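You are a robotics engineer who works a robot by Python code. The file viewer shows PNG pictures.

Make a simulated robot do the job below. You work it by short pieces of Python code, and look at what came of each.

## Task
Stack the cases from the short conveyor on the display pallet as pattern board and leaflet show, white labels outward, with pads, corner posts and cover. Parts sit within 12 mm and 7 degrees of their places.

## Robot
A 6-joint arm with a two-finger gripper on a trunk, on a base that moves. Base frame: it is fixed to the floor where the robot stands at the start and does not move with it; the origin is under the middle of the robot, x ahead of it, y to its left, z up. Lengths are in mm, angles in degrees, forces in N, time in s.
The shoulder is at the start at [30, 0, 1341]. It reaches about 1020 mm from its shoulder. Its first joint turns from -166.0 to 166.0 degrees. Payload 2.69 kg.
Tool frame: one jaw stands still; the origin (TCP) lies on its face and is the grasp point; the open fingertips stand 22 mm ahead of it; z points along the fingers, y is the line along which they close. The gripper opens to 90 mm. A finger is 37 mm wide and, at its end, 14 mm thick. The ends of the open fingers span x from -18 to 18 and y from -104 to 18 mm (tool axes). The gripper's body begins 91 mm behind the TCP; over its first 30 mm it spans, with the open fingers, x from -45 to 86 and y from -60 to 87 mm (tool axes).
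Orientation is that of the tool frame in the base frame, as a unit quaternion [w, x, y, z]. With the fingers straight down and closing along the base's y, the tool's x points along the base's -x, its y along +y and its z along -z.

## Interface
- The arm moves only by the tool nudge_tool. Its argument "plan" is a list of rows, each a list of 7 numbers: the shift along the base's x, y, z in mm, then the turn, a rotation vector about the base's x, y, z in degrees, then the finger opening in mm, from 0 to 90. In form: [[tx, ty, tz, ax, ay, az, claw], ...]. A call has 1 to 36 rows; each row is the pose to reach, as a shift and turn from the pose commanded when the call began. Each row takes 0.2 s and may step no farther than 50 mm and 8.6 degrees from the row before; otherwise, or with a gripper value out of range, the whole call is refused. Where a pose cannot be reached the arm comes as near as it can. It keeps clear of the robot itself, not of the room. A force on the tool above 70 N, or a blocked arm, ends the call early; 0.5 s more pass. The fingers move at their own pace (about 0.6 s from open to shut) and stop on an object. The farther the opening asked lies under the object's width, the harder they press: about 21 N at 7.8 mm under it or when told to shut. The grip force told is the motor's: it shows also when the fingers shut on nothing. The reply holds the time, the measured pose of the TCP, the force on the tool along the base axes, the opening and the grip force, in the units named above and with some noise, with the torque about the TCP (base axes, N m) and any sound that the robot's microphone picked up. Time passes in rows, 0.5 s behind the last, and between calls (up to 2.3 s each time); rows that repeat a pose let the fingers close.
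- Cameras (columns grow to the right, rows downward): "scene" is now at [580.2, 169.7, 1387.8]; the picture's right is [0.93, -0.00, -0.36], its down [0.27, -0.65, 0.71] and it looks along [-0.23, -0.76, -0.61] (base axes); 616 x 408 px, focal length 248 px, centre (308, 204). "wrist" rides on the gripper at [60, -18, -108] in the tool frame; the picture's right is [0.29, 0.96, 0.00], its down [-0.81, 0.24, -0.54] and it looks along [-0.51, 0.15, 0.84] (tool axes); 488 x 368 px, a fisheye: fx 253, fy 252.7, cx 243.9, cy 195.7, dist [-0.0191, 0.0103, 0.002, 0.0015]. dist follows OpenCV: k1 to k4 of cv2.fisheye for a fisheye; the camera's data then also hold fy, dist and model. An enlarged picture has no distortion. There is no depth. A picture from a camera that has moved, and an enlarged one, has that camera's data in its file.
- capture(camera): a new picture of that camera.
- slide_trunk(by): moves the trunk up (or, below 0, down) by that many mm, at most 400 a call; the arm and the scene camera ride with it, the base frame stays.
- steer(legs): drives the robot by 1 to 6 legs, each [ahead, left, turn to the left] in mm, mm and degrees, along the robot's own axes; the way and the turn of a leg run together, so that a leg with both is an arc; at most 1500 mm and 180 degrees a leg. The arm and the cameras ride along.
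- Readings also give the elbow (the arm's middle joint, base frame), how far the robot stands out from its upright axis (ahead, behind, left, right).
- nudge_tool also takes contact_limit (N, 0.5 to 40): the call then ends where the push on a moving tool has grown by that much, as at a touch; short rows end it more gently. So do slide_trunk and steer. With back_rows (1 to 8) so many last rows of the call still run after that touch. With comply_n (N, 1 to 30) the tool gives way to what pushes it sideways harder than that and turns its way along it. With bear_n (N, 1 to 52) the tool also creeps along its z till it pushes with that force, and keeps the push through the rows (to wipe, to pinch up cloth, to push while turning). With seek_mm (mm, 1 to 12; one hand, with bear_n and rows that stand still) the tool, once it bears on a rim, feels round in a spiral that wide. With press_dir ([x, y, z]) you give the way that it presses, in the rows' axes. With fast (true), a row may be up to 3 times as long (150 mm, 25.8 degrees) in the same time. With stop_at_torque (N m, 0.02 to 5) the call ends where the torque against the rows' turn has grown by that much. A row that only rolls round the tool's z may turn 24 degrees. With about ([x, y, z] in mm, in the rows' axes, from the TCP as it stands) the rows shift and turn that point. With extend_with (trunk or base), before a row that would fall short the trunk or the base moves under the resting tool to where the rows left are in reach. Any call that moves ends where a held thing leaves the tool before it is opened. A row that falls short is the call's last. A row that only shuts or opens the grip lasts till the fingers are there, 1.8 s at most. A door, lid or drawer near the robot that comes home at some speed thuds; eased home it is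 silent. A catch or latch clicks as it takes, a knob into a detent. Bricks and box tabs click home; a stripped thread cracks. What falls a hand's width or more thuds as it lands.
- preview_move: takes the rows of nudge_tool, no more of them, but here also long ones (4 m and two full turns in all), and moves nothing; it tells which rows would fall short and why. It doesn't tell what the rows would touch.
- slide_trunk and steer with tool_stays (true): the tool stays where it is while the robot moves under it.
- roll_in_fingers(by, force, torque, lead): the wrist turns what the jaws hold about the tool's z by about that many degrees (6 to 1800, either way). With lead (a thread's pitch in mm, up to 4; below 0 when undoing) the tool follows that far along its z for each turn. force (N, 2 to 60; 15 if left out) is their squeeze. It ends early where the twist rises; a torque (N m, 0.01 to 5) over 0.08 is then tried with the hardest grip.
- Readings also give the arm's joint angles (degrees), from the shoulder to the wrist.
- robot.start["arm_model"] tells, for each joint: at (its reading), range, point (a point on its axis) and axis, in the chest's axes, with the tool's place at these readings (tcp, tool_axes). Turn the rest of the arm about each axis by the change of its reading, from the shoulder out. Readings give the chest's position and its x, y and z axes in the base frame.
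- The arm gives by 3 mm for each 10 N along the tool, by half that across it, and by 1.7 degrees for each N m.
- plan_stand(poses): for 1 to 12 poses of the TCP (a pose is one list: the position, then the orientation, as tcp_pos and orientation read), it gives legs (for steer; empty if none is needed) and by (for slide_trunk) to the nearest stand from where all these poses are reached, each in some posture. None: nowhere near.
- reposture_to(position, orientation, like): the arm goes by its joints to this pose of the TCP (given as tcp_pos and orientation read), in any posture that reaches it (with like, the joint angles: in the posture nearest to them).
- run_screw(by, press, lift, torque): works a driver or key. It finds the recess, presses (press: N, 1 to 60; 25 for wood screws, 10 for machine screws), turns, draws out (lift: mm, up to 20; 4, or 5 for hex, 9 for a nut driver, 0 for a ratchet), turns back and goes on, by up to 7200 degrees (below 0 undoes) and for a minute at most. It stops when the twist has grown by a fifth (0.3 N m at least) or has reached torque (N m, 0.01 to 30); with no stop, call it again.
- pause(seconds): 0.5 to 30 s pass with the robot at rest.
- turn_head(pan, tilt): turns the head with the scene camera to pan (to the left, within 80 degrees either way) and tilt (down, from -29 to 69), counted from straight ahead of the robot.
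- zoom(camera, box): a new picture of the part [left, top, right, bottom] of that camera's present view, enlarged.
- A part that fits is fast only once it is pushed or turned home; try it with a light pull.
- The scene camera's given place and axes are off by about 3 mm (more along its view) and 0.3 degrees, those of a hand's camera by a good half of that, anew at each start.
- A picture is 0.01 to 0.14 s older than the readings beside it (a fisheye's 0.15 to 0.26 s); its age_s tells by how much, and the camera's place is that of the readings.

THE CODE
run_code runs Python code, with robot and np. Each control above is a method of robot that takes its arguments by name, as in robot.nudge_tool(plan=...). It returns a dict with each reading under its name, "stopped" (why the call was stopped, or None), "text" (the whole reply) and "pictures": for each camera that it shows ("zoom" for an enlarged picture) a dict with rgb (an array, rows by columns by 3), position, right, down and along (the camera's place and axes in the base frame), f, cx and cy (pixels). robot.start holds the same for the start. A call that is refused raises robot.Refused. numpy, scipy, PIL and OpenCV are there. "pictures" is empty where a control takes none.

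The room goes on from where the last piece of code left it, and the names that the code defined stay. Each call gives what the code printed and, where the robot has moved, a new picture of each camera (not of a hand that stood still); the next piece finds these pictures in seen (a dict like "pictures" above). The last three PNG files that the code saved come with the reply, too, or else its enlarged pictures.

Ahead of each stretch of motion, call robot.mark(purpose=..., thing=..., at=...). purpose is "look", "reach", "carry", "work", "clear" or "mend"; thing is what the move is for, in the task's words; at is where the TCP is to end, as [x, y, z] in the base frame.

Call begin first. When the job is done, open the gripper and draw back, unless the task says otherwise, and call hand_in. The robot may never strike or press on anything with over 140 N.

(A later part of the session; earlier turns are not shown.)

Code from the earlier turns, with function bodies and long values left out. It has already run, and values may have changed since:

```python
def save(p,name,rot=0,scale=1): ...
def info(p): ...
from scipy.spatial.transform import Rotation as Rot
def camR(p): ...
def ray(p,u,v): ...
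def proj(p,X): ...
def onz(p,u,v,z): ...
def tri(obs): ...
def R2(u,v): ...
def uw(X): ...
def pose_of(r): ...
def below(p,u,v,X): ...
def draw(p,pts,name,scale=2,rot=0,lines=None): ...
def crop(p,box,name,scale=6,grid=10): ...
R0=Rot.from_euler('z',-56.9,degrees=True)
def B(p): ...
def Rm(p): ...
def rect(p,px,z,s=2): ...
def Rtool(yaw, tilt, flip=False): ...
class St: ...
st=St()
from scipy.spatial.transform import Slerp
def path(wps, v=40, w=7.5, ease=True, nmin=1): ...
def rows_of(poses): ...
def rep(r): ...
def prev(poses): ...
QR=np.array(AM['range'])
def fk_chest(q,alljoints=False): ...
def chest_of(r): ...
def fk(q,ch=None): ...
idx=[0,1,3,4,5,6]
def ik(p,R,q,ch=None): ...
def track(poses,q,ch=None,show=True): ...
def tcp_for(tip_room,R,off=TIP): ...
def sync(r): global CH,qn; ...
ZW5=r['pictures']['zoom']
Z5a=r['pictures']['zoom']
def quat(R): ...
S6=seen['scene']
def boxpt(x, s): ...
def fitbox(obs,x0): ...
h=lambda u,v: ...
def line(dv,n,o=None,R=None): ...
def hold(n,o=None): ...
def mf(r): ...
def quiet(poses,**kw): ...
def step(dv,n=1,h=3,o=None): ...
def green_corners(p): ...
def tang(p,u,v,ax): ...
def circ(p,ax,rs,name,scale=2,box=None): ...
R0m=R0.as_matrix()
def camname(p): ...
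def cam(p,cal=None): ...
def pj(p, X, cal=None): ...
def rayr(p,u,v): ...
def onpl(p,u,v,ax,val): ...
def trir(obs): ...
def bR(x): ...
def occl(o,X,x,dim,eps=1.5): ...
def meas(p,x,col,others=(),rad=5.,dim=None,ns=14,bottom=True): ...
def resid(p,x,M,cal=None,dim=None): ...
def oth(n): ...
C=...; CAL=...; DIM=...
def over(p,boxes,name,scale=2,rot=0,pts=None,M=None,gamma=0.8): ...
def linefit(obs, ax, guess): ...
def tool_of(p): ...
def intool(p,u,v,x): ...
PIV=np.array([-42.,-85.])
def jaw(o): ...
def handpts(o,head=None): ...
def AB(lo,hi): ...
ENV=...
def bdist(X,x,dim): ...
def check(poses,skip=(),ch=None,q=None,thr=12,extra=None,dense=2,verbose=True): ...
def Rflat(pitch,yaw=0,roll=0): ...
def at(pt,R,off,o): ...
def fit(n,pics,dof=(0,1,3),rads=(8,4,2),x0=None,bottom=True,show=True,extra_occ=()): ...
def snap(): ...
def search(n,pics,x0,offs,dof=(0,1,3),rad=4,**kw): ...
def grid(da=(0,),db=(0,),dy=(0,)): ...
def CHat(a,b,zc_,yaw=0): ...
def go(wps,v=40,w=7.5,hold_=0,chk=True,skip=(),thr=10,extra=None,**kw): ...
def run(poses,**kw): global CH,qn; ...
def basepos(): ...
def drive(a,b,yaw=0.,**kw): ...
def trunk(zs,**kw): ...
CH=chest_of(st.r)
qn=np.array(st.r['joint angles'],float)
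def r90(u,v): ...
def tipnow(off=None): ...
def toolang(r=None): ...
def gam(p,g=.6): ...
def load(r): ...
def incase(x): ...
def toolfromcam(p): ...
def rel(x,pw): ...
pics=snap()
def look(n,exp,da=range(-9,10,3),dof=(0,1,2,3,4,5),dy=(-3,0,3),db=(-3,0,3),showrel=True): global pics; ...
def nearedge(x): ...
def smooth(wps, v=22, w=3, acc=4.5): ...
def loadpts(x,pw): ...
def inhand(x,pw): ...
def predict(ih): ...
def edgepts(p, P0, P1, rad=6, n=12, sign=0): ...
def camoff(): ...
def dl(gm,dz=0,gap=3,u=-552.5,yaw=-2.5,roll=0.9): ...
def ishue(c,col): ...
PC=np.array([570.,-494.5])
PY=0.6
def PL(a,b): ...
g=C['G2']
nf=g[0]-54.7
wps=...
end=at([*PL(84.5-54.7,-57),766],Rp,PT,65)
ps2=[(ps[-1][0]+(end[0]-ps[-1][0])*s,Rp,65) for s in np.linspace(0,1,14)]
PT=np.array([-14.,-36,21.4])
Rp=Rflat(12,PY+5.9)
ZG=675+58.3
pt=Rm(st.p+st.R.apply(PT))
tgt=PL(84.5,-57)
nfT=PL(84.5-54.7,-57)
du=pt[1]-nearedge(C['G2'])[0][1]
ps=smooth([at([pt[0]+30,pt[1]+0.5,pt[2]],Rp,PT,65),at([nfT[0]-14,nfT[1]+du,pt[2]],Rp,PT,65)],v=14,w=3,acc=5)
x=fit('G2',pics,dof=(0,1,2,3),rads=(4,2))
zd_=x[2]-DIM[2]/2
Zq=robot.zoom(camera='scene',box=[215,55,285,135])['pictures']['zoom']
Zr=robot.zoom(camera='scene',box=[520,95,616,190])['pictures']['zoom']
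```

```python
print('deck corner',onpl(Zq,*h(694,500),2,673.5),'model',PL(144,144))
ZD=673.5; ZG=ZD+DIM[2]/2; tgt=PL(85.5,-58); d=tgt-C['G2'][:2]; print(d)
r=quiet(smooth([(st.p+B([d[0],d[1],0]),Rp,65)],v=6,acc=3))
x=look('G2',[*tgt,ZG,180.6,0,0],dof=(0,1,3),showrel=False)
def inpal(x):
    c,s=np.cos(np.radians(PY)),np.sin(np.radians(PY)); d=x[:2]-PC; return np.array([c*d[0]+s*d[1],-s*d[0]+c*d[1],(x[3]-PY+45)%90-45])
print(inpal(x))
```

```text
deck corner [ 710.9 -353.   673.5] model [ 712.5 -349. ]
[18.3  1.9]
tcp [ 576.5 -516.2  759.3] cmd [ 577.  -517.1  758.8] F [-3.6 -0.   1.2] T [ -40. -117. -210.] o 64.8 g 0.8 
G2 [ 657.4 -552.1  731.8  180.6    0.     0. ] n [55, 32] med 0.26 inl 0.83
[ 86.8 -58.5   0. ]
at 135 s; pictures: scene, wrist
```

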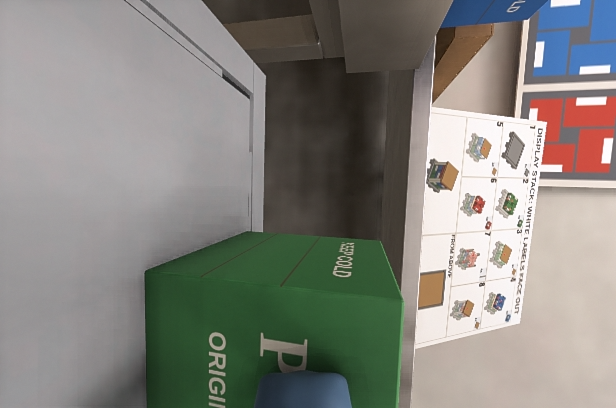

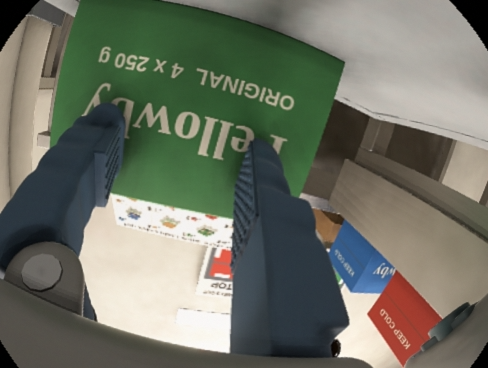

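```python
def jcheck(qt,skip=(),thr=40,n=14,extra=None,ch=None,qs=None):
    obs={**ENV,**{k:(C[k],DIM) for k in C}}; best={}; qs=qn if qs is None else qs
    for s in np.linspace(0,1,n):
        p,R=fk(qs+(qt-qs)*s,ch); P,L=handpts(st.o)
        if extra is not None: P=np.vstack([P,extra])
        X=(P@R.T+p)@R0m
        for k,(x,dim) in obs.items():
            if k not in skip: best[k]=min(best.get(k,1e9),bdist(X,x,dim).min())
    return {k:round(float(v)) for k,v in best.items() if v<thr}
def repost(pose,like,skip=(),minc=25,extra=None):
    qt,e=ik(pose[0],pose[1],like); near=jcheck(qt,skip,extra=extra); print('repost to',qt.round(),near)
    assert e<1 and all(v>minc for v in near.values()) and np.minimum(qt-QR[:,0],QR[:,1]-qt)[idx].min()>2
    r=robot.reposture_to(position=list(map(float,pose[0])),orientation=quat(pose[1]),like=list(map(float,qt))); sync(r); st.p,st.R=pose[0],pose[1]
    print('tcp',Rm(pose_of(r)[0]),r['joint angles'],r['stopped'] or ''); return r
O=np.zeros(3)
robot.mark(purpose='clear',thing='green case on the pallet',at=list(map(float,B([300,-470,900]))))
r=go([(st.p+B([-40,0,5]),Rp,65),at([300,-470,900],Rflat(25,3),O,65)],v=45,skip=('G2',))
pics=snap(); x=fit('G2',pics); print(inpal(x))
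S14=pics[0]; Z14=robot.zoom(camera='scene',box=[130,120,380,408])['pictures']['zoom']
over(Z14,[(x,DIM)],'a.png',pts=[[*PL(a,b),ZD] for a in(-144,144) for b in(-144,144)],rot=90)
```

```text
tcp [ 299.9 -468.9  901.8] cmd [ 300. -470.  900.] F [-0.3 -0.4  0. ] T [22. -3. 10.] o 64.2 g 0.1 
G2 [ 653.5 -550.7  731.8  180.6    0.     0. ] n [110, 67] med 0.34 inl 0.91
[ 82.9 -57.1   0. ]
at 137 s; pictures: scene, wrist, a.png
```

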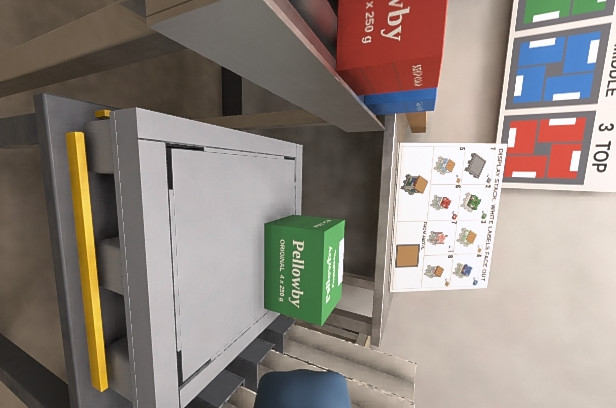

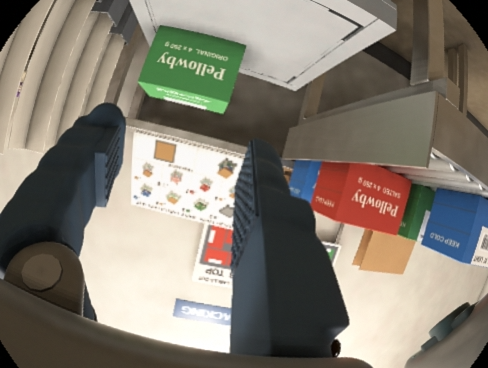

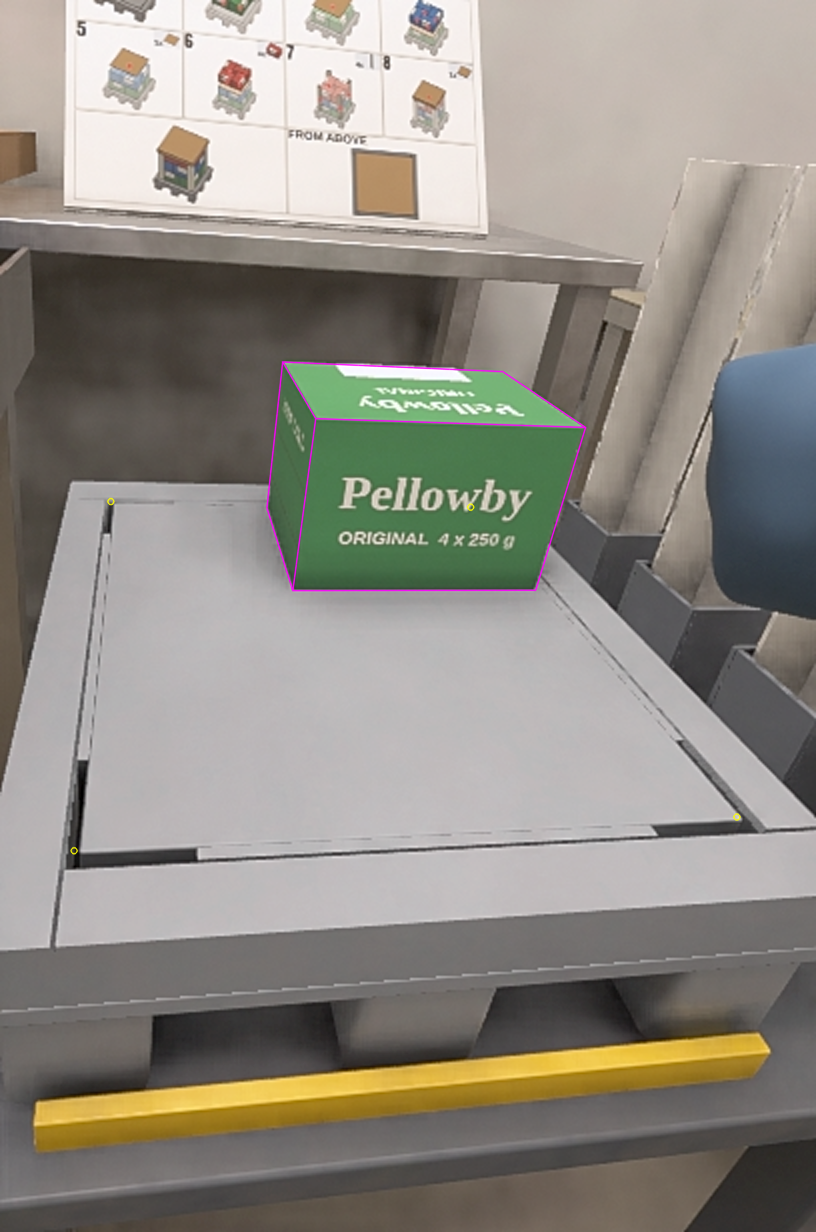

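```python
Q=np.array([onpl(Z14,*r90(u,v),2,ZD)[:2] for u,v in [(81,852),(740,821),(114,503)]]); print(Q,np.linalg.norm(Q[0]-Q[1]),np.linalg.norm(Q[0]-Q[2]),(Q[1]+Q[2])/2)
def RV(yaw,pitch=90,roll=0): return Rflat(pitch,yaw,roll)
bp=basepos(); print(bp)
robot.mark(purpose='reach',thing='blue case that stands before the next green one',at=list(map(float,B([440,110,1000]))))
pose=at([bp[0]+390,bp[1]+0,1040],RV(20,85),O,65)
repost(pose,[0,10,0,120,0,50,-20])
drive(80,110)
pics=snap()
for n in ('B1','R1','G3','B2'): fit(n,pics)
```

```text
[[ 423.6 -354.9]
 [ 425.2 -639.9]
 [ 709.5 -351.9]] 284.960123907447 285.8683055104424 [ 567.4 -495.9]
[-373.5 -353.6   -0.3]
repost to [  1.  -9.   0. 116.   2.  69. -22.] {}
tcp [  16.9 -352.3 1040.3] [1.3, -9.9, 0.0, 115.8, 1.9, 69.4, -22.2] 
base [ 82.3 110.7  -0.7] tcp [ 477.6  104.3 1040.5] F [-0.3 -0.5 -0.1] 
B1 [440.1  25.1 876.7   3.4   0.    0. ] n [26, 24] med 0.48 inl 0.98
R1 [438.  217.9 876.7   2.8   0.    0. ] n [28, 68] med 0.46 inl 0.94
G3 [596.7  26.  876.7  -1.9   0.    0. ] n [46, 57] med 0.22 inl 0.91
B2 [593.9 219.2 876.7   2.8   0.    0. ] n [78, 36] med 0.28 inl 0.87
at 144 s; pictures: scene, wrist
```

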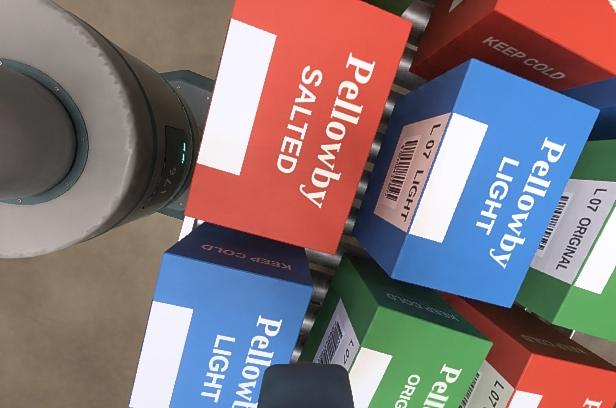

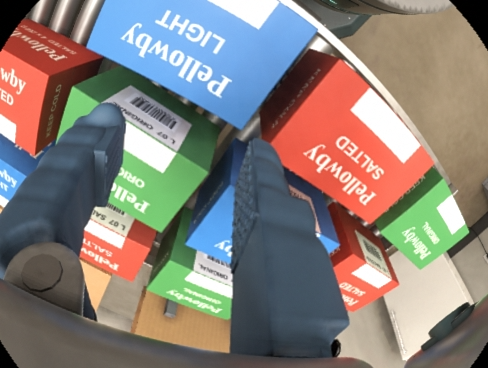

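```python
PC=np.array([570.,-496.]); ZT=935.
def dirv(a): return np.array([np.cos(np.radians(a)),np.sin(np.radians(a)),0])
def facedist(x,a):  # half extent of the case toward heading a (nearest face), and that face's own heading
    k=np.round((a-x[3])/90); return (54.6 if k%2==0 else 82.3), x[3]+90*k
def yc(o): return (7+(PIV+jaw(o)*103)[0])/2
def hookplan(n,mdir,target,pitch=50,o=None,zc0=11,zc1=3,clear=3,via=None,lat=0.,endyaw=None):
    x=C[n]; hd,fa=facedist(x,mdir+180); o=o or (55 if hd>60 else 65)
    ey=(mdir+180 if endyaw is None else endyaw); ey=fa+((ey-fa+180)%360-180)
    R1_=Rflat(pitch,fa+1.8); R2_=Rflat(pitch,ey+1.8)
    c0=np.array([x[0],x[1],ZT]); c1=np.array([target[0],target[1],ZT]); side=dirv(fa+90)*lat
    e0=c0+dirv(fa)*hd+side; e1=c1+dirv(ey)*hd+dirv(ey+90)*lat
    H0=np.array([16.8,yc(o),zc0]); H1=np.array([16.8,yc(o),zc1]); L=np.linalg.norm(e1-e0); u_=(e1-e0)/L
    app=(via or [])+[at(e0+dirv(fa)*clear+[0,0,32],R1_,H0,o),at(e0+dirv(fa)*clear,R1_,H0,o)]
    mv=[at(e0+u_*min(25,L*.5),Slerp([0,1],Rot.concatenate([R1_,R2_]))(min(25/L,.5)),H1,o),at(e1+u_*2.5,R2_,H1,o)]
    return app,mv
def plan_from(pose,wps,fn=smooth,**kw):
    sv=(st.p,st.R,st.o); st.p,st.R,st.o=pose; ps=fn(wps,**kw); st.p,st.R,st.o=sv; return ps
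def safe(ps,skip=(),lim=0,thr=12,**kw):
    c=check(ps,skip=skip,thr=thr,**kw); bad={k:x for k,x in c['near'].items() if x[0]<(lim if k!='self' else 15)}
    if c['err']>1 or c['jm']<1.5 or c['j5']<10 or c['dq']>25 or bad: raise RuntimeError('path check failed')
def hook(n,mdir,target,thing,v=20,**kw):
    app,mv=hookplan(n,mdir,target,**kw); pa=smooth(app,v=40,w=7,acc=14); pm=plan_from(pa[-1],mv,v=v,w=4,acc=6)
    safe(pa,skip=(n,)); safe(pa+pm,skip=(n,),verbose=False)
    robot.mark(purpose='reach',thing=thing,at=list(map(float,pa[-1][0]))); r=quiet(pa)
    if r['stopped'] or np.linalg.norm(r['force'])>7: raise RuntimeError('touch on the way in')
    robot.mark(purpose='work',thing='slide the '+thing,at=list(map(float,pm[-1][0]))); r=quiet(pm)
    x0=C[n].copy(); x0[:2]=target; ey=kw.get('endyaw',mdir+180); x0[3]+=((ey-x0[3]+45)%90-45)
    return look(n,x0,dof=(0,1,3),da=range(-9,10,3),db=range(-9,10,3),showrel=False)
def unhook(up=45,back=6):
    z=st.R.apply([0,0,1]); z[2]=0; z=z/np.linalg.norm(z) if np.linalg.norm(z)>.2 else -st.R.apply([1,0,0])
    return [(st.p+z*back+[0,0,10],st.R,st.o),(st.p+z*back+[0,0,up],st.R,st.o)]
hook('B1',-90,[439,-187],'blue case in the front row')
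```

```text
rows 16 ikerr 0.0 jmargin 16 minJ5 68 maxdq 10 qend [  25.   -2.    0.  131.   35.   77. -137.] near {'R1': (1.0, 'mov', 15)}
tcp [406.7 113.2 954. ] cmd [407.3 113.5 954.2] F [0.2 1.6 2.7] T [ 44.  -5. -30.] o 54.4 g 0.0 
tcp [410.3 -95.6 949.8] cmd [411.4 -97.1 948.1] F [0.9 5.8 8.6] T [ -3. -22. 200.] o 54.4 g 0.1 
B1 [ 438.7 -188.6  876.7   -0.3    0.     0. ] n [21, 13] med 0.24 inl 0.86
at 151 s; pictures: scene, wrist
```

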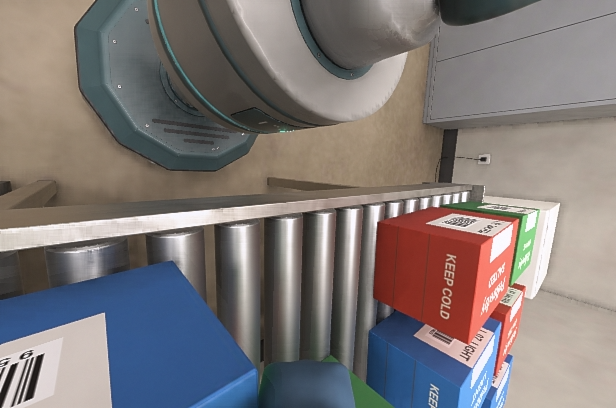

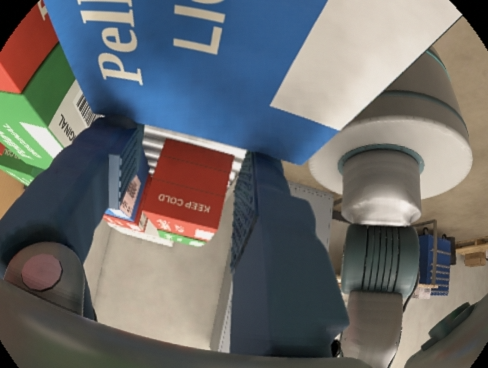

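```python
def rot2(a): a=np.radians(a); return np.array([[np.cos(a),-np.sin(a)],[np.sin(a),np.cos(a)]])
def vpose(cx,fa,hd,d,gap=0.,z=None,o=65):
    # upright fingers on the face whose outward heading is fa; d = place of the fork's middle along that face (left +)
    e=np.array([cx[0],cx[1],(ZT-33) if z is None else z])+dirv(fa)*(hd+gap)+dirv(fa+90)*d
    return at(e,Rflat(90,fa+1.7),np.array([16.7,yc(o),12]),o)
def turnwps(c0,fa0,sg,a0,a1,R=72,al=15,hd=54.6,d=27,step=7.5):
    # sg=-1 clockwise; returns waypoints and the end centre
    cor=np.array(c0[:2])+rot2(fa0)@np.array([-R*np.sin(np.radians(al)),-sg*R*np.cos(np.radians(al))]); w=[]
    for a in np.linspace(a0,a1,int(np.ceil((a1-a0)/step))+1)[1:]:
        c=cor+rot2(sg*a)@(np.array(c0[:2])-cor); w.append(vpose(c,fa0+sg*a,hd,sg*d))
    return w,c
x=C['G3']; c1=np.array([482,20.])
app=unhook()+[vpose(x,x[3],54.6,-27,gap=5,z=ZT+35),vpose(x,x[3],54.6,-27,gap=5)]
pa=smooth(app,v=40,w=7,acc=14); safe(pa,skip=('B1',))
tw,cm=turnwps(c1,0,-1,0,45)
pm=plan_from(pa[-1],[vpose(x,x[3],54.6,-27,gap=-3),vpose(c1+[25,1],0,54.6,-27),vpose(c1,0,54.6,-27)]+tw,v=16,w=5,acc=6); safe(pa+pm,skip=('G3','B1'))
print(check(pm,ch=CH,q=check(pa,verbose=False)['q'],skip=('G3',))['near'],cm)
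robot.mark(purpose='reach',thing='far side of the second green case',at=list(map(float,pa[-1][0]))); r=quiet(pa)
assert np.linalg.norm(r['force'])<5
robot.mark(purpose='work',thing='draw and turn the second green case',at=list(map(float,pm[-1][0]))); r=quiet(pm)
x=look('G3',[*cm,876.7,-45,0,0],dof=(0,1,3),db=range(-9,10,3),dy=(-3,0,3,6,10,15),showrel=False)
```

```text
rows 20 ikerr 0.0 jmargin 23 minJ5 63 maxdq 12 qend [ 7. 26.  0. 91. -0. 63. -8.] near {'G3': (2.3, 'fix', 18), 'R3': (6.2, 'fix', 18)}
rows 40 ikerr 0.0 jmargin 23 minJ5 54 maxdq 12 qend [ 18.   4.   0. 123.  -0.  54.  25.] near {'R2': (10.1, 'mov', 31), 'R3': (6.2, 'fix', 18)}
rows 20 ikerr 0.0 jmargin 24 minJ5 54 maxdq 4 qend [ 18.   4.   0. 123.  -0.  54.  25.] near {'R2': (10.1, 'mov', 11), 'R3': (9.0, 'fix', 0)}
{'R2': (10.1, 'mov', 11), 'R3': (9.0, 'fix', 0)} [427.4  27.2]
tcp [671.6  28.8 914.6] cmd [672.2  29.7 914. ] F [0.4 0.  0.7] T [-16. -25.   0.] o 64.4 g 0.0 
tcp [481.7 -19.2 915.5] cmd [481.5 -18.2 914. ] F [ 2.1 -0.4  0.1] T [ 25. -16. 130.] o 63.9 g 0.1 
G3 [418.9  20.5 876.7 -44.    0.    0. ] n [12, 12] med 0.37 inl 1.0
at 159 s; pictures: scene, wrist
```

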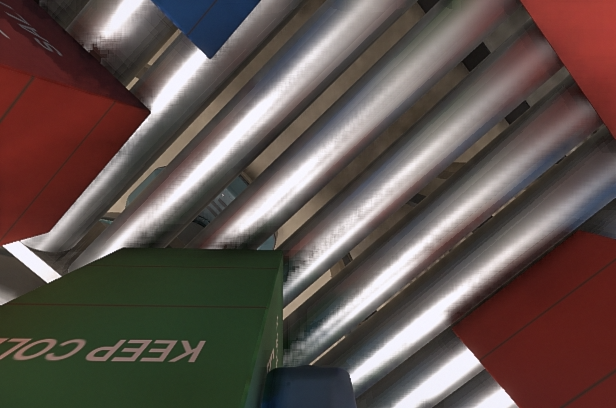

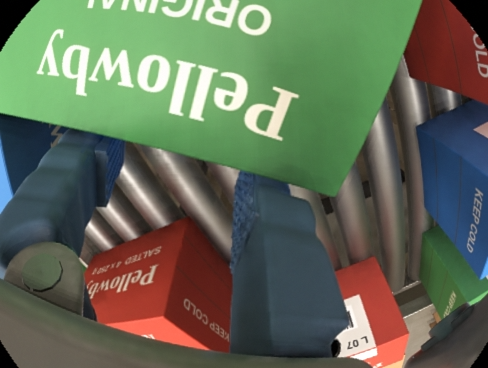

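```python
x=C['G3']; print(rel(x,pics[1])[4])
tw,cm=turnwps(x,x[3],-1,0,90+x[3],R=75,al=-3)
pm=smooth([vpose(x,x[3],54.6,-27,gap=2)]+tw,v=14,w=5,acc=6); safe(pm,skip=('G3',)); print(cm)
r=quiet(pm)
x=look('G3',[*cm,876.7,-90,0,0],dof=(0,1,3),db=range(-9,10,3),da=range(-15,10,3),dy=(-3,0,3,6,10,15),showrel=False)
```

```text
[ 73.3 -12.1  36.7]
rows 13 ikerr 0.0 jmargin 13 minJ5 53 maxdq 5 qend [ 19.  -8.   0. 134.  -0.  53.  69.] near {'B1': (9.6, 'mov', 1)}
[398.9  75.6]
tcp [405.2   4.5 914. ] cmd [405.1   5.2 914. ] F [-1.3 -1.8  0.6] T [-14.  33. 220.] o 65.1 g 1.3 
G3 [401.1  78.7 876.7 -87.    0.    0. ] n [12, 13] med 0.2 inl 0.96
at 162 s; pictures: scene, wrist
```

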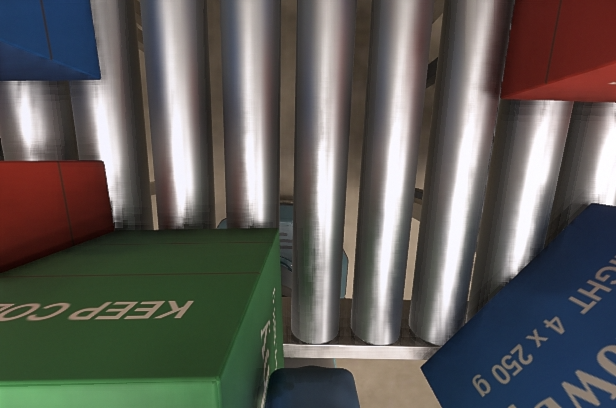

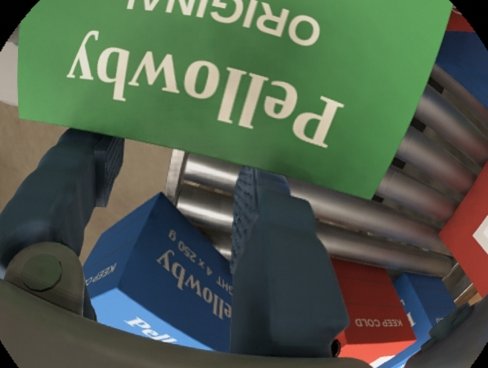

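```python
xb0=C['B1'].copy()
Zs=robot.zoom(camera='wrist',box=[60,160,300,368])['pictures']['zoom']
over(pics[1],[(xb0,DIM),(C['G3'],DIM),(C['R2'],DIM)],'a.png'); over(pics[0],[(xb0,DIM),(C['G3'],DIM),(C['R1'],DIM),(C['R2'],DIM),(C['B2'],DIM)],'b.png')
```

```text
at 162 s; pictures: a.png, b.png
```

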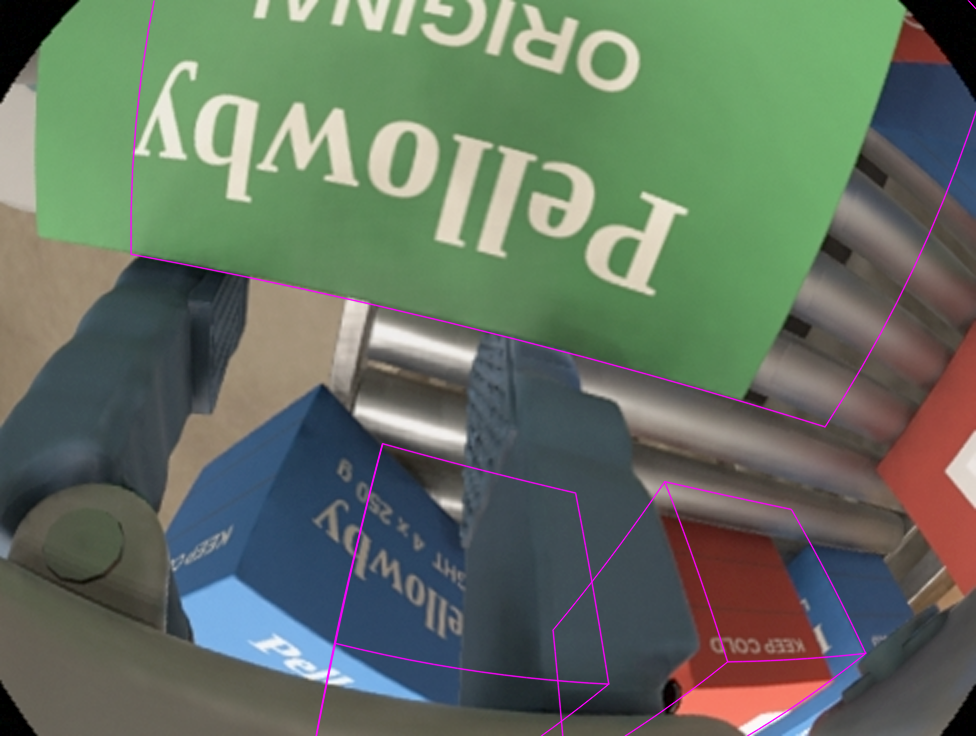

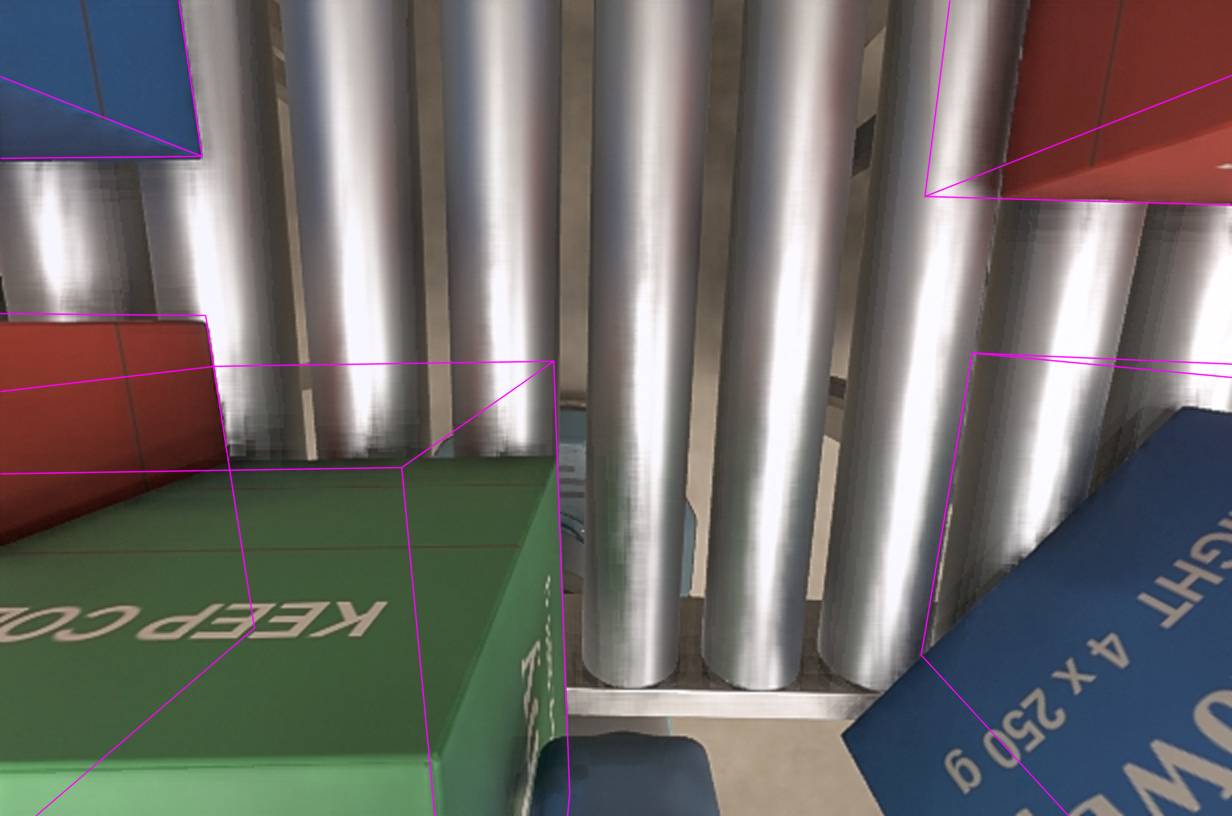

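```python
Sx,Wx=pics
print('G3 corners',onpl(Sx,*h(556,457),2,818.4),onpl(Sx,*h(435,760),2,935),onpl(Wx,*h(38,237),2,935),onpl(Wx,*h(748,398),2,935))
a_=onpl(Sx,*h(843,737),2,818.4); b_=onpl(Sx,*h(1183,408),2,818.4); print('B1',a_,b_,np.linalg.norm(a_-b_),onpl(Wx,*h(322,384),2,818.4),onpl(Wx,*h(237,575),2,935))
d_=(b_-a_)/np.linalg.norm(b_-a_); n_=np.array([-d_[1],d_[0],0]); n_=n_ if n_[1]<0 else -n_
cb=a_+d_*82.3+n_*54.6; print(cb,np.degrees(np.arctan2(-n_[1],-n_[0])))
fit('B1',pics,x0=[cb[0],cb[1],876.7,np.degrees(np.arctan2(-n_[1],-n_[0])),0,0],rads=(6,3,2))
search('R2',pics,C['R2'],grid((-3,0,3),range(-33,1,3),(-3,0,3)))
search('G3',pics,C['G3'],grid(range(-45,0,3),(-3,0,3),(-3,0,3)))
for n in ('R1','B2'): fit(n,pics)
over(pics[1],[(C[n],DIM) for n in ('B1','G3','R2')],'a.png')
```

```text
G3 corners [454.   27.1 818.4] [455.   26.2 935. ] [291.7  18.5 935. ] [457.9  28.2 935. ]
B1 [349.4 -81.9 818.4] [ 478.1 -179.8  818.4] 161.74377207675087 [348.4 -80.2 818.4] [349.4 -78.4 935. ]
[ 381.8 -175.2  818.4] 52.74378136356425
B1 [ 379.4 -172.4  876.7   52.1    0.     0. ] n [13, 54] med 0.18 inl 0.99
R2 [ 596.1 -192.2  876.7  179.8    0.     0. ] n [13, 39] med 0.19 inl 0.93
G3 [370.3  76.9 876.7 -87.3   0.    0. ] n [44, 29] med 0.37 inl 1.0
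R1 [436.4 217.3 876.7   2.9   0.    0. ] n [12, 1] med 0.1 inl 1.0
B2 [593.1 218.9 876.7   2.5   0.    0. ] n [14, 12] med 0.08 inl 1.0
at 162 s; pictures: a.png
```

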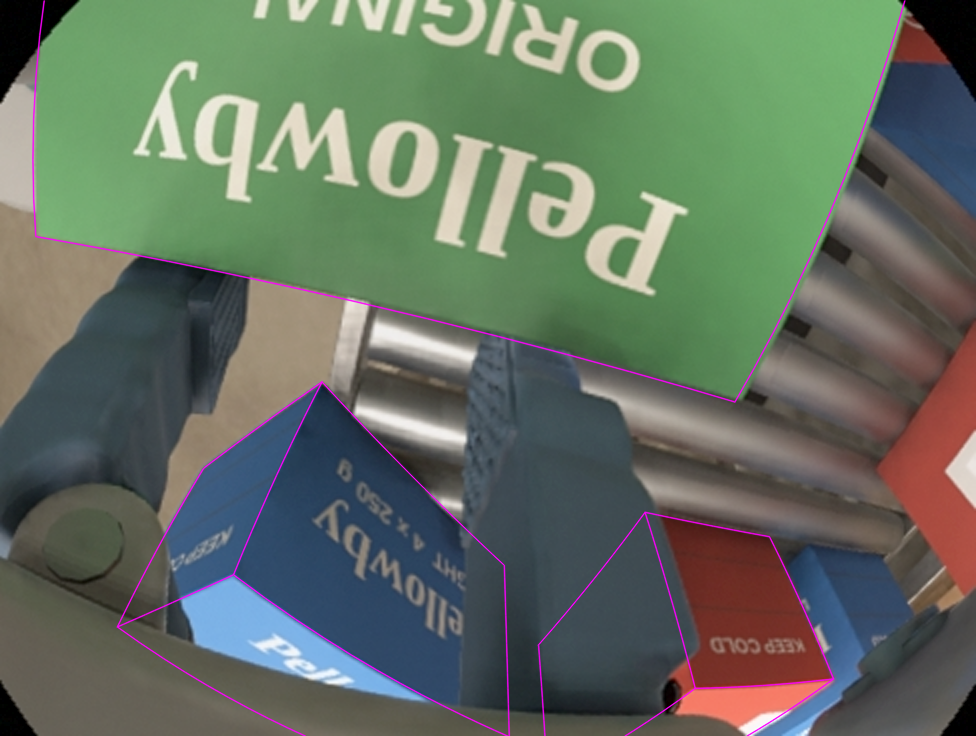

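```python
import time, inspect
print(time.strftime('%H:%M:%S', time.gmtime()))
names=['B','Rm','PL','inpal','dirv','rot2','quat','pose_of','sync','Rflat','Rtool','at','path','smooth','plan_from','line','hold','step','quiet','run','go','check','safe','prev','ik','fk','track','jcheck','repost','drive','trunk','basepos','CHat','hookplan','hook','unhook','vpose','turnwps','facedist','yc','jaw','handpts','snap','fit','search','grid','look','rel','nearedge','inhand','predict','loadpts','tool_of','camoff','pj','onpl','trir','linefit','edgepts','over','crop','save','gam','h','r90','mf','load','toolang','tipnow','dl']
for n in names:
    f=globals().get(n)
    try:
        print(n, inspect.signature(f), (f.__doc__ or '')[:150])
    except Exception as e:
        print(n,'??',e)
print(C)
print(ENV)
print(st['p'],st['o'], Rm(st['p']))
```

```text
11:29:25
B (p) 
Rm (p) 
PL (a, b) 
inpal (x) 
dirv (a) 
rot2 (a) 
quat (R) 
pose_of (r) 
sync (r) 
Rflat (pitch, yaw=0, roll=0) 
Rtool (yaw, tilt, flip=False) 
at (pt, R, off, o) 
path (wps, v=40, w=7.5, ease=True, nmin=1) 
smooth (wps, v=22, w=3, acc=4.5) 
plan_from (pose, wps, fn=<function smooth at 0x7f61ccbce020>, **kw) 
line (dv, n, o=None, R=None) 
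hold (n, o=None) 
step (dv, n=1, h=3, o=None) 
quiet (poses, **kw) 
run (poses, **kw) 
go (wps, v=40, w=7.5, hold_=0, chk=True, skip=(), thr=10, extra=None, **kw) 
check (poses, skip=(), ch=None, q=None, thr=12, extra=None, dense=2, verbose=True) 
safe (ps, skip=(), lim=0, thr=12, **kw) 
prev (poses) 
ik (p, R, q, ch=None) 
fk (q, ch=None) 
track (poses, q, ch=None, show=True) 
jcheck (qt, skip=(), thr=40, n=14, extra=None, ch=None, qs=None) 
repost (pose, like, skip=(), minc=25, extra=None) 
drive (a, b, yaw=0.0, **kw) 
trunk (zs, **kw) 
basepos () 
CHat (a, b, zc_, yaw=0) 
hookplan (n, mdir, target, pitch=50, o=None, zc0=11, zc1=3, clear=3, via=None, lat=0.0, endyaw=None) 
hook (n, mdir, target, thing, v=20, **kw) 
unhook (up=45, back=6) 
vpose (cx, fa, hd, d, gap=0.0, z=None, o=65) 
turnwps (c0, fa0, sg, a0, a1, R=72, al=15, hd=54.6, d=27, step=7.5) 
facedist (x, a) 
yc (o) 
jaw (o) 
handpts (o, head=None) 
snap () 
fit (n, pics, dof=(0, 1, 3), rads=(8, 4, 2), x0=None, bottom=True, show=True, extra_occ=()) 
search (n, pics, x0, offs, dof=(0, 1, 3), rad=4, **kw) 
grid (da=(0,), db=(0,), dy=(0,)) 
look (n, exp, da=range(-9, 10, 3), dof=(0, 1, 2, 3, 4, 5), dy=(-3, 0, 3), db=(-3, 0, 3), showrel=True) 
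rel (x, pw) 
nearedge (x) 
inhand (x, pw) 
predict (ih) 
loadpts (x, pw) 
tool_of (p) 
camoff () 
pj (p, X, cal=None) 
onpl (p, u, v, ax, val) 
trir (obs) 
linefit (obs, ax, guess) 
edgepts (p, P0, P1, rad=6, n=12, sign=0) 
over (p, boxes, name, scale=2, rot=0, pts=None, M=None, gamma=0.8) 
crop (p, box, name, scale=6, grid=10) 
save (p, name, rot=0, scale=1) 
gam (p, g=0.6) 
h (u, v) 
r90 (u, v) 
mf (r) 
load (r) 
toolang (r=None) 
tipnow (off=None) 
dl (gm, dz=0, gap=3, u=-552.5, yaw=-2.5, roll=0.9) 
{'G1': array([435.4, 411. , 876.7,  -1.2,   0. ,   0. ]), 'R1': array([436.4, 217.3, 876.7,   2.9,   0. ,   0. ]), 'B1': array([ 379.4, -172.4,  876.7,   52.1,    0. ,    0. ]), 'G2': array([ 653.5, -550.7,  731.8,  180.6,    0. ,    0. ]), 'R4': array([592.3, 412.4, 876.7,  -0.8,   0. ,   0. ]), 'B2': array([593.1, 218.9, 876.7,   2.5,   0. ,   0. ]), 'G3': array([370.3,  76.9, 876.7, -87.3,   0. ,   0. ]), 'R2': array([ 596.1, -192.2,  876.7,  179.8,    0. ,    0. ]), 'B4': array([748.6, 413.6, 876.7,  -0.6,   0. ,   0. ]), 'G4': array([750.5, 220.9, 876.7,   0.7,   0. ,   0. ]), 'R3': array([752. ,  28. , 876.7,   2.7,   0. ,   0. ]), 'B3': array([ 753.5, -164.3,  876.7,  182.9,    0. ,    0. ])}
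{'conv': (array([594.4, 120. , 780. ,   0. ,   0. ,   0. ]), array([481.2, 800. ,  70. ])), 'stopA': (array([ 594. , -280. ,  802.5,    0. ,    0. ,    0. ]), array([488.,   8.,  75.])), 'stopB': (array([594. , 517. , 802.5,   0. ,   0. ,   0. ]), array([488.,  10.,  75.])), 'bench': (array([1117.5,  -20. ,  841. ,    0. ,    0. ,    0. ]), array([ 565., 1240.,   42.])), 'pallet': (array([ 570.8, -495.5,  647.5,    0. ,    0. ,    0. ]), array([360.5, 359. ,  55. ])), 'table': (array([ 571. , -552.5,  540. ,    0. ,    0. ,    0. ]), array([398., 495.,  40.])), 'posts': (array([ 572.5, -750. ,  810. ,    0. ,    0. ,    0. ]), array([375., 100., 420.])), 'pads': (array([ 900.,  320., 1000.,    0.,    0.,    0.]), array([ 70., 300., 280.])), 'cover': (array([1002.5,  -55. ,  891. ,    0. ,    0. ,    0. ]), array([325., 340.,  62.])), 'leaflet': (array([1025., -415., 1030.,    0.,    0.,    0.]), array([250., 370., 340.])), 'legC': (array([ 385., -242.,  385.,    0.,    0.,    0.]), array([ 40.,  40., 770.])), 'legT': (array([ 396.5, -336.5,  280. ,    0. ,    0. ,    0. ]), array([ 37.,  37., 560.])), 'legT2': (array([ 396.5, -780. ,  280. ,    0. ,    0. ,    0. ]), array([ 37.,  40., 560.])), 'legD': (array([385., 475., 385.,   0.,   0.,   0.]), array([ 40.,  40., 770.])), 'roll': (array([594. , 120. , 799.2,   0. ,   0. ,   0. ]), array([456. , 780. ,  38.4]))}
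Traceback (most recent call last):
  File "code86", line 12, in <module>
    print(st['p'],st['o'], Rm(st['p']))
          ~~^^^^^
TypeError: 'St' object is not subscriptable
at 162 s; pictures: none, as the robot has not moved
```

```python
print(st.p,st.o, Rm(st.p)); print(np.round(R0.T@st.R,3))
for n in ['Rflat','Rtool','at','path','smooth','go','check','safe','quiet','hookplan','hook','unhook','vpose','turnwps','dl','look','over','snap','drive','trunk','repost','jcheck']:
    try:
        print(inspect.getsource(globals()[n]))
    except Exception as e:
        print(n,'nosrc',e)
```

```text
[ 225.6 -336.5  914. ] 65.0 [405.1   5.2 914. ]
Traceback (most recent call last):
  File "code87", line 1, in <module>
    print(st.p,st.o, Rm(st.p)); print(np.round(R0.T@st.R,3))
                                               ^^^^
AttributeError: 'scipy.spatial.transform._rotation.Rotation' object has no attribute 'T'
at 162 s; pictures: none, as the robot has not moved
```

```python
pics=snap()
over(pics[0],[(C[k],DIM) for k in C],'a.png')
over(pics[1],[(C[k],DIM) for k in C],'b.png')
print(robot.start.keys())
print(st.r['text'])
```

```text
dict_keys(['stopped', 'text', 'time', 'tcp_pos', 'orientation', 'force', 'ft_torque', 'opening', 'grip_force', 'joint angles', 'elbow', 'trunk travel left (down, up)', 'robot x, y, heading', 'stands out', 'chest position', 'chest axes', 'head pan, tilt', 'pictures', 'arm_model'])
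time: 162.3
tcp_pos: [225.0, -337.0, 914.0]
orientation: [0.0, 0.954, 0.301, -0.001]
force: [-2.2, 0.1, 0.6]
ft_torque: [0.02, 0.03, 0.22]
opening: 65.1
grip_force: 1.3
joint angles: [19.1, -8.2, 0.0, 134.8, -0.2, 53.4, 68.4]
elbow: [152.2, -21.2, 1347.5]
joints allow a turn about the tool's z of: [100.0, -240.0]
trunk travel left (down, up): [-6.0, 534.0]
robot x, y, heading: [137.5, -8.4, -57.6]
stands out: [442.0, 270.0, 270.0, 270.0]
chest position: [138.9, -14.1, 937.2]
chest axes: [[0.5361, -0.8441, -0.0011], [0.8441, 0.5361, 0.0006], [0.0001, -0.0012, 1.0]]
head pan, tilt: [0.0, 10.0]
at 162 s; pictures: a.png, b.png
```

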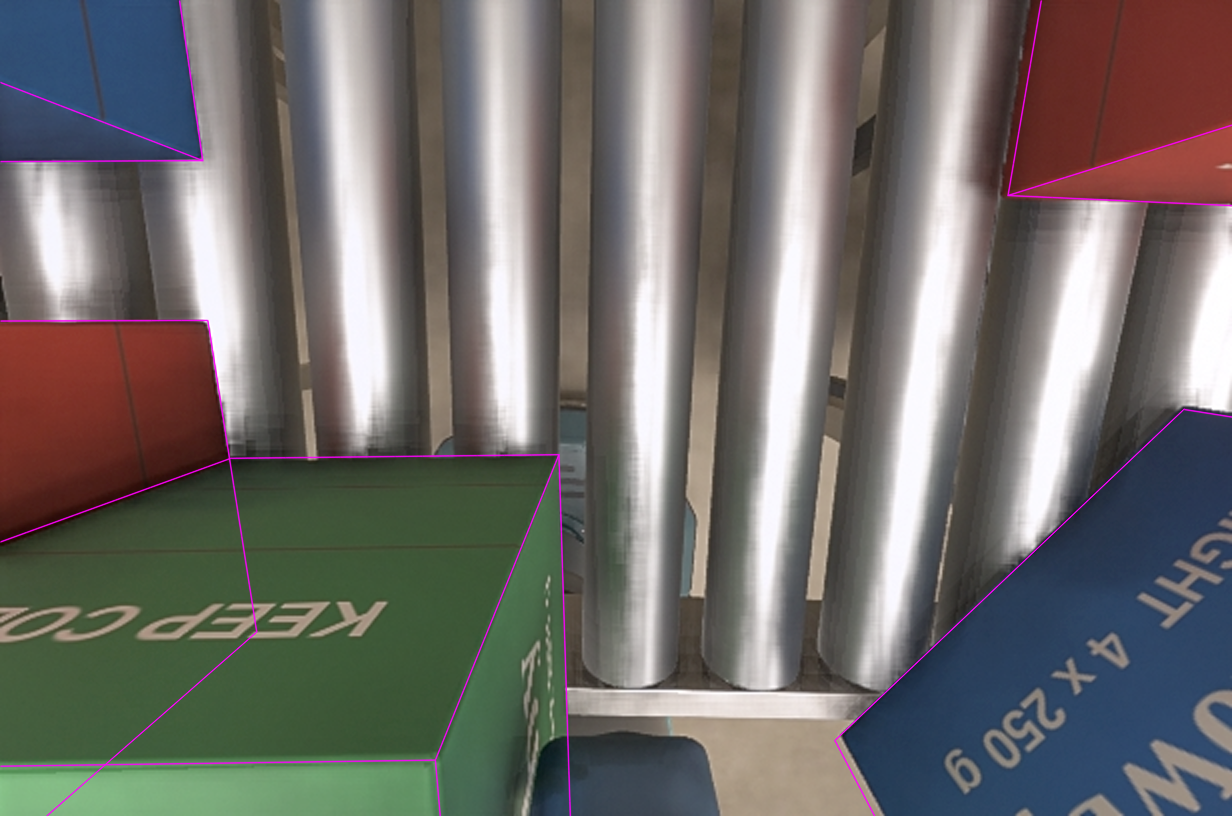

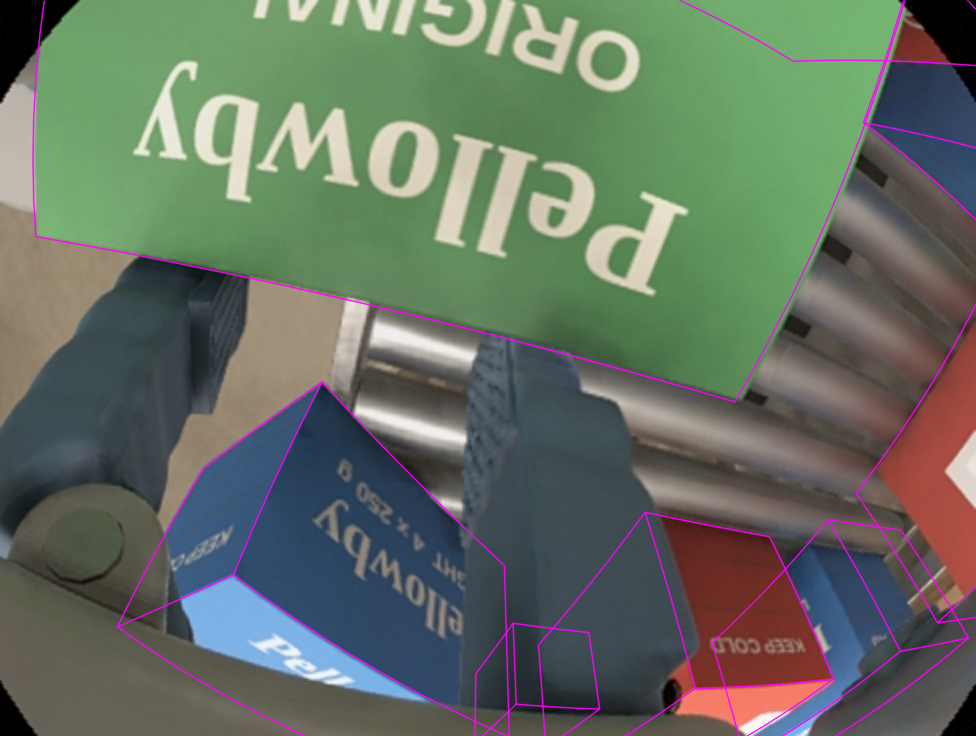

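```python
sv=C['G3'].copy()
x=fit('G3',pics,dof=(0,1,2,3,4,5),rads=(4,3,2)); C['G3']=sv.copy()
x=fit('G3',pics[:1],dof=(0,1,3),rads=(4,3,2)); C['G3']=sv.copy()
x=fit('G3',pics[1:],dof=(0,1,3),rads=(4,3,2)); C['G3']=sv.copy()
z=robot.zoom(camera='scene',box=[270,300,420,400])['pictures']['zoom']
print({k:v for k,v in z.items() if k!='rgb'}, z['rgb'].shape)
save(z,'a.png')
z2=robot.zoom(camera='wrist',box=[130,120,260,240])['pictures']['zoom']
save(z2,'b.png'); print(z2['rgb'].shape)
print(CAL)
```

```text
G3 [370.8  77.2 877.4 -87.5  -0.1  -0.6] n [30, 27] med 0.21 inl 1.0
G3 [369.9  76.8 876.7 -87.2   0.    0. ] n [41] med 0.22 inl 1.0
G3 [371.2  77.3 876.7 -87.1   0.    0. ] n [28] med 0.11 inl 1.0
{'position': array([ 282.2, -417.2,  983.8]), 'right': array([-0.8, -0.6,  0. ]), 'down': array([-0.6,  0.8,  0.2]), 'along': array([-0.1,  0.1, -1. ]), 'f': 1011.9, 'cx': 157.0, 'cy': -391.7, 'age_s': 0.036} (408, 616, 3)
(488, 488, 3)
{'scene': array([-1.2,  2.5,  5.7, -0.1,  0.3, -0.1]), 'wrist': array([-0.1, -0.1,  1.2, -0. ,  0.2,  0.2])}
at 162 s; pictures: a.png, b.png
```

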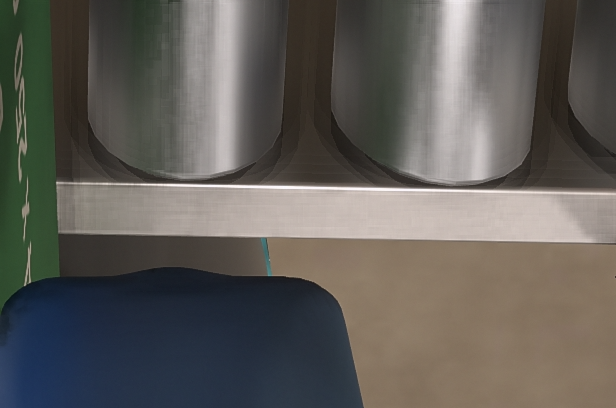

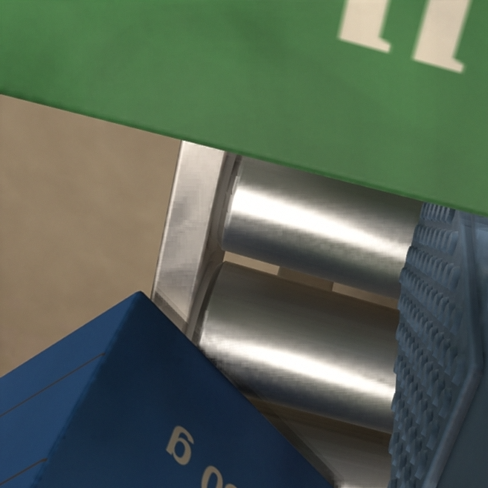

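```python
z['camera']='scene'
for uv in [(185,180),(447,185)]: print('roller end',onpl(z,uv[0],uv[1],2,818.4))
for uv in [(185,184),(447,187),(185,235),(447,241)]: print('rail',onpl(z,uv[0],uv[1],2,815))
# wrist: roller end top
for uv in [(228,203),(201,335)]:
    u_=130+uv[0]/488*130; v_=120+uv[1]/488*130
    print(onpl(z2,uv[0],uv[1],2,818.4))
print(robot.start['arm_model'])
```

```text
roller end [367.3  -1.4 818.4]
roller end [367.7 -48.6 818.4]
rail [363.6  -1.7 815. ]
rail [364.5 -49.8 815. ]
rail [352.9  -2.1 815. ]
rail [353.2 -50.8 815. ]
[366.7 -45.8 818.4]
[367.6 -89.2 818.4]
{'at': [-12.83, 29.87, 0.0, 87.18, -0.04, 62.82, 12.85], 'range': [[-164.0, 164.0], [-84.0, 118.0], [0.0, 0.0], [2.0, 147.0], [-164.0, 164.0], [-115.0, 115.0], [-172.0, 172.0]], 'point': [[26.2, -0.7, -172.4], [25.7, -0.8, 0.8], [84.4, 12.6, 106.5], [255.0, 51.5, 333.6], [376.6, 79.2, 314.7], [598.0, 129.6, 199.7], [598.4, 129.6, 129.7]], 'axis': [[0.0032, 0.0006, -1.0], [-0.2221, 0.975, -0.0001], [0.0, 0.0, 0.0], [-0.2221, 0.975, -0.0001], [0.8698, 0.1981, -0.4519], [-0.2224, 0.9749, -0.0007], [0.0055, 0.0005, -1.0]], 'slides': [False, False, False, False, False, False, False], 'tcp': [599.4, 129.7, -38.3], 'tool_axes': [[-1.0, 0.0, -0.0055], [0.0, 1.0, 0.0005], [0.0055, 0.0005, -1.0]]}
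at 162 s; pictures: none, as the robot has not moved
```

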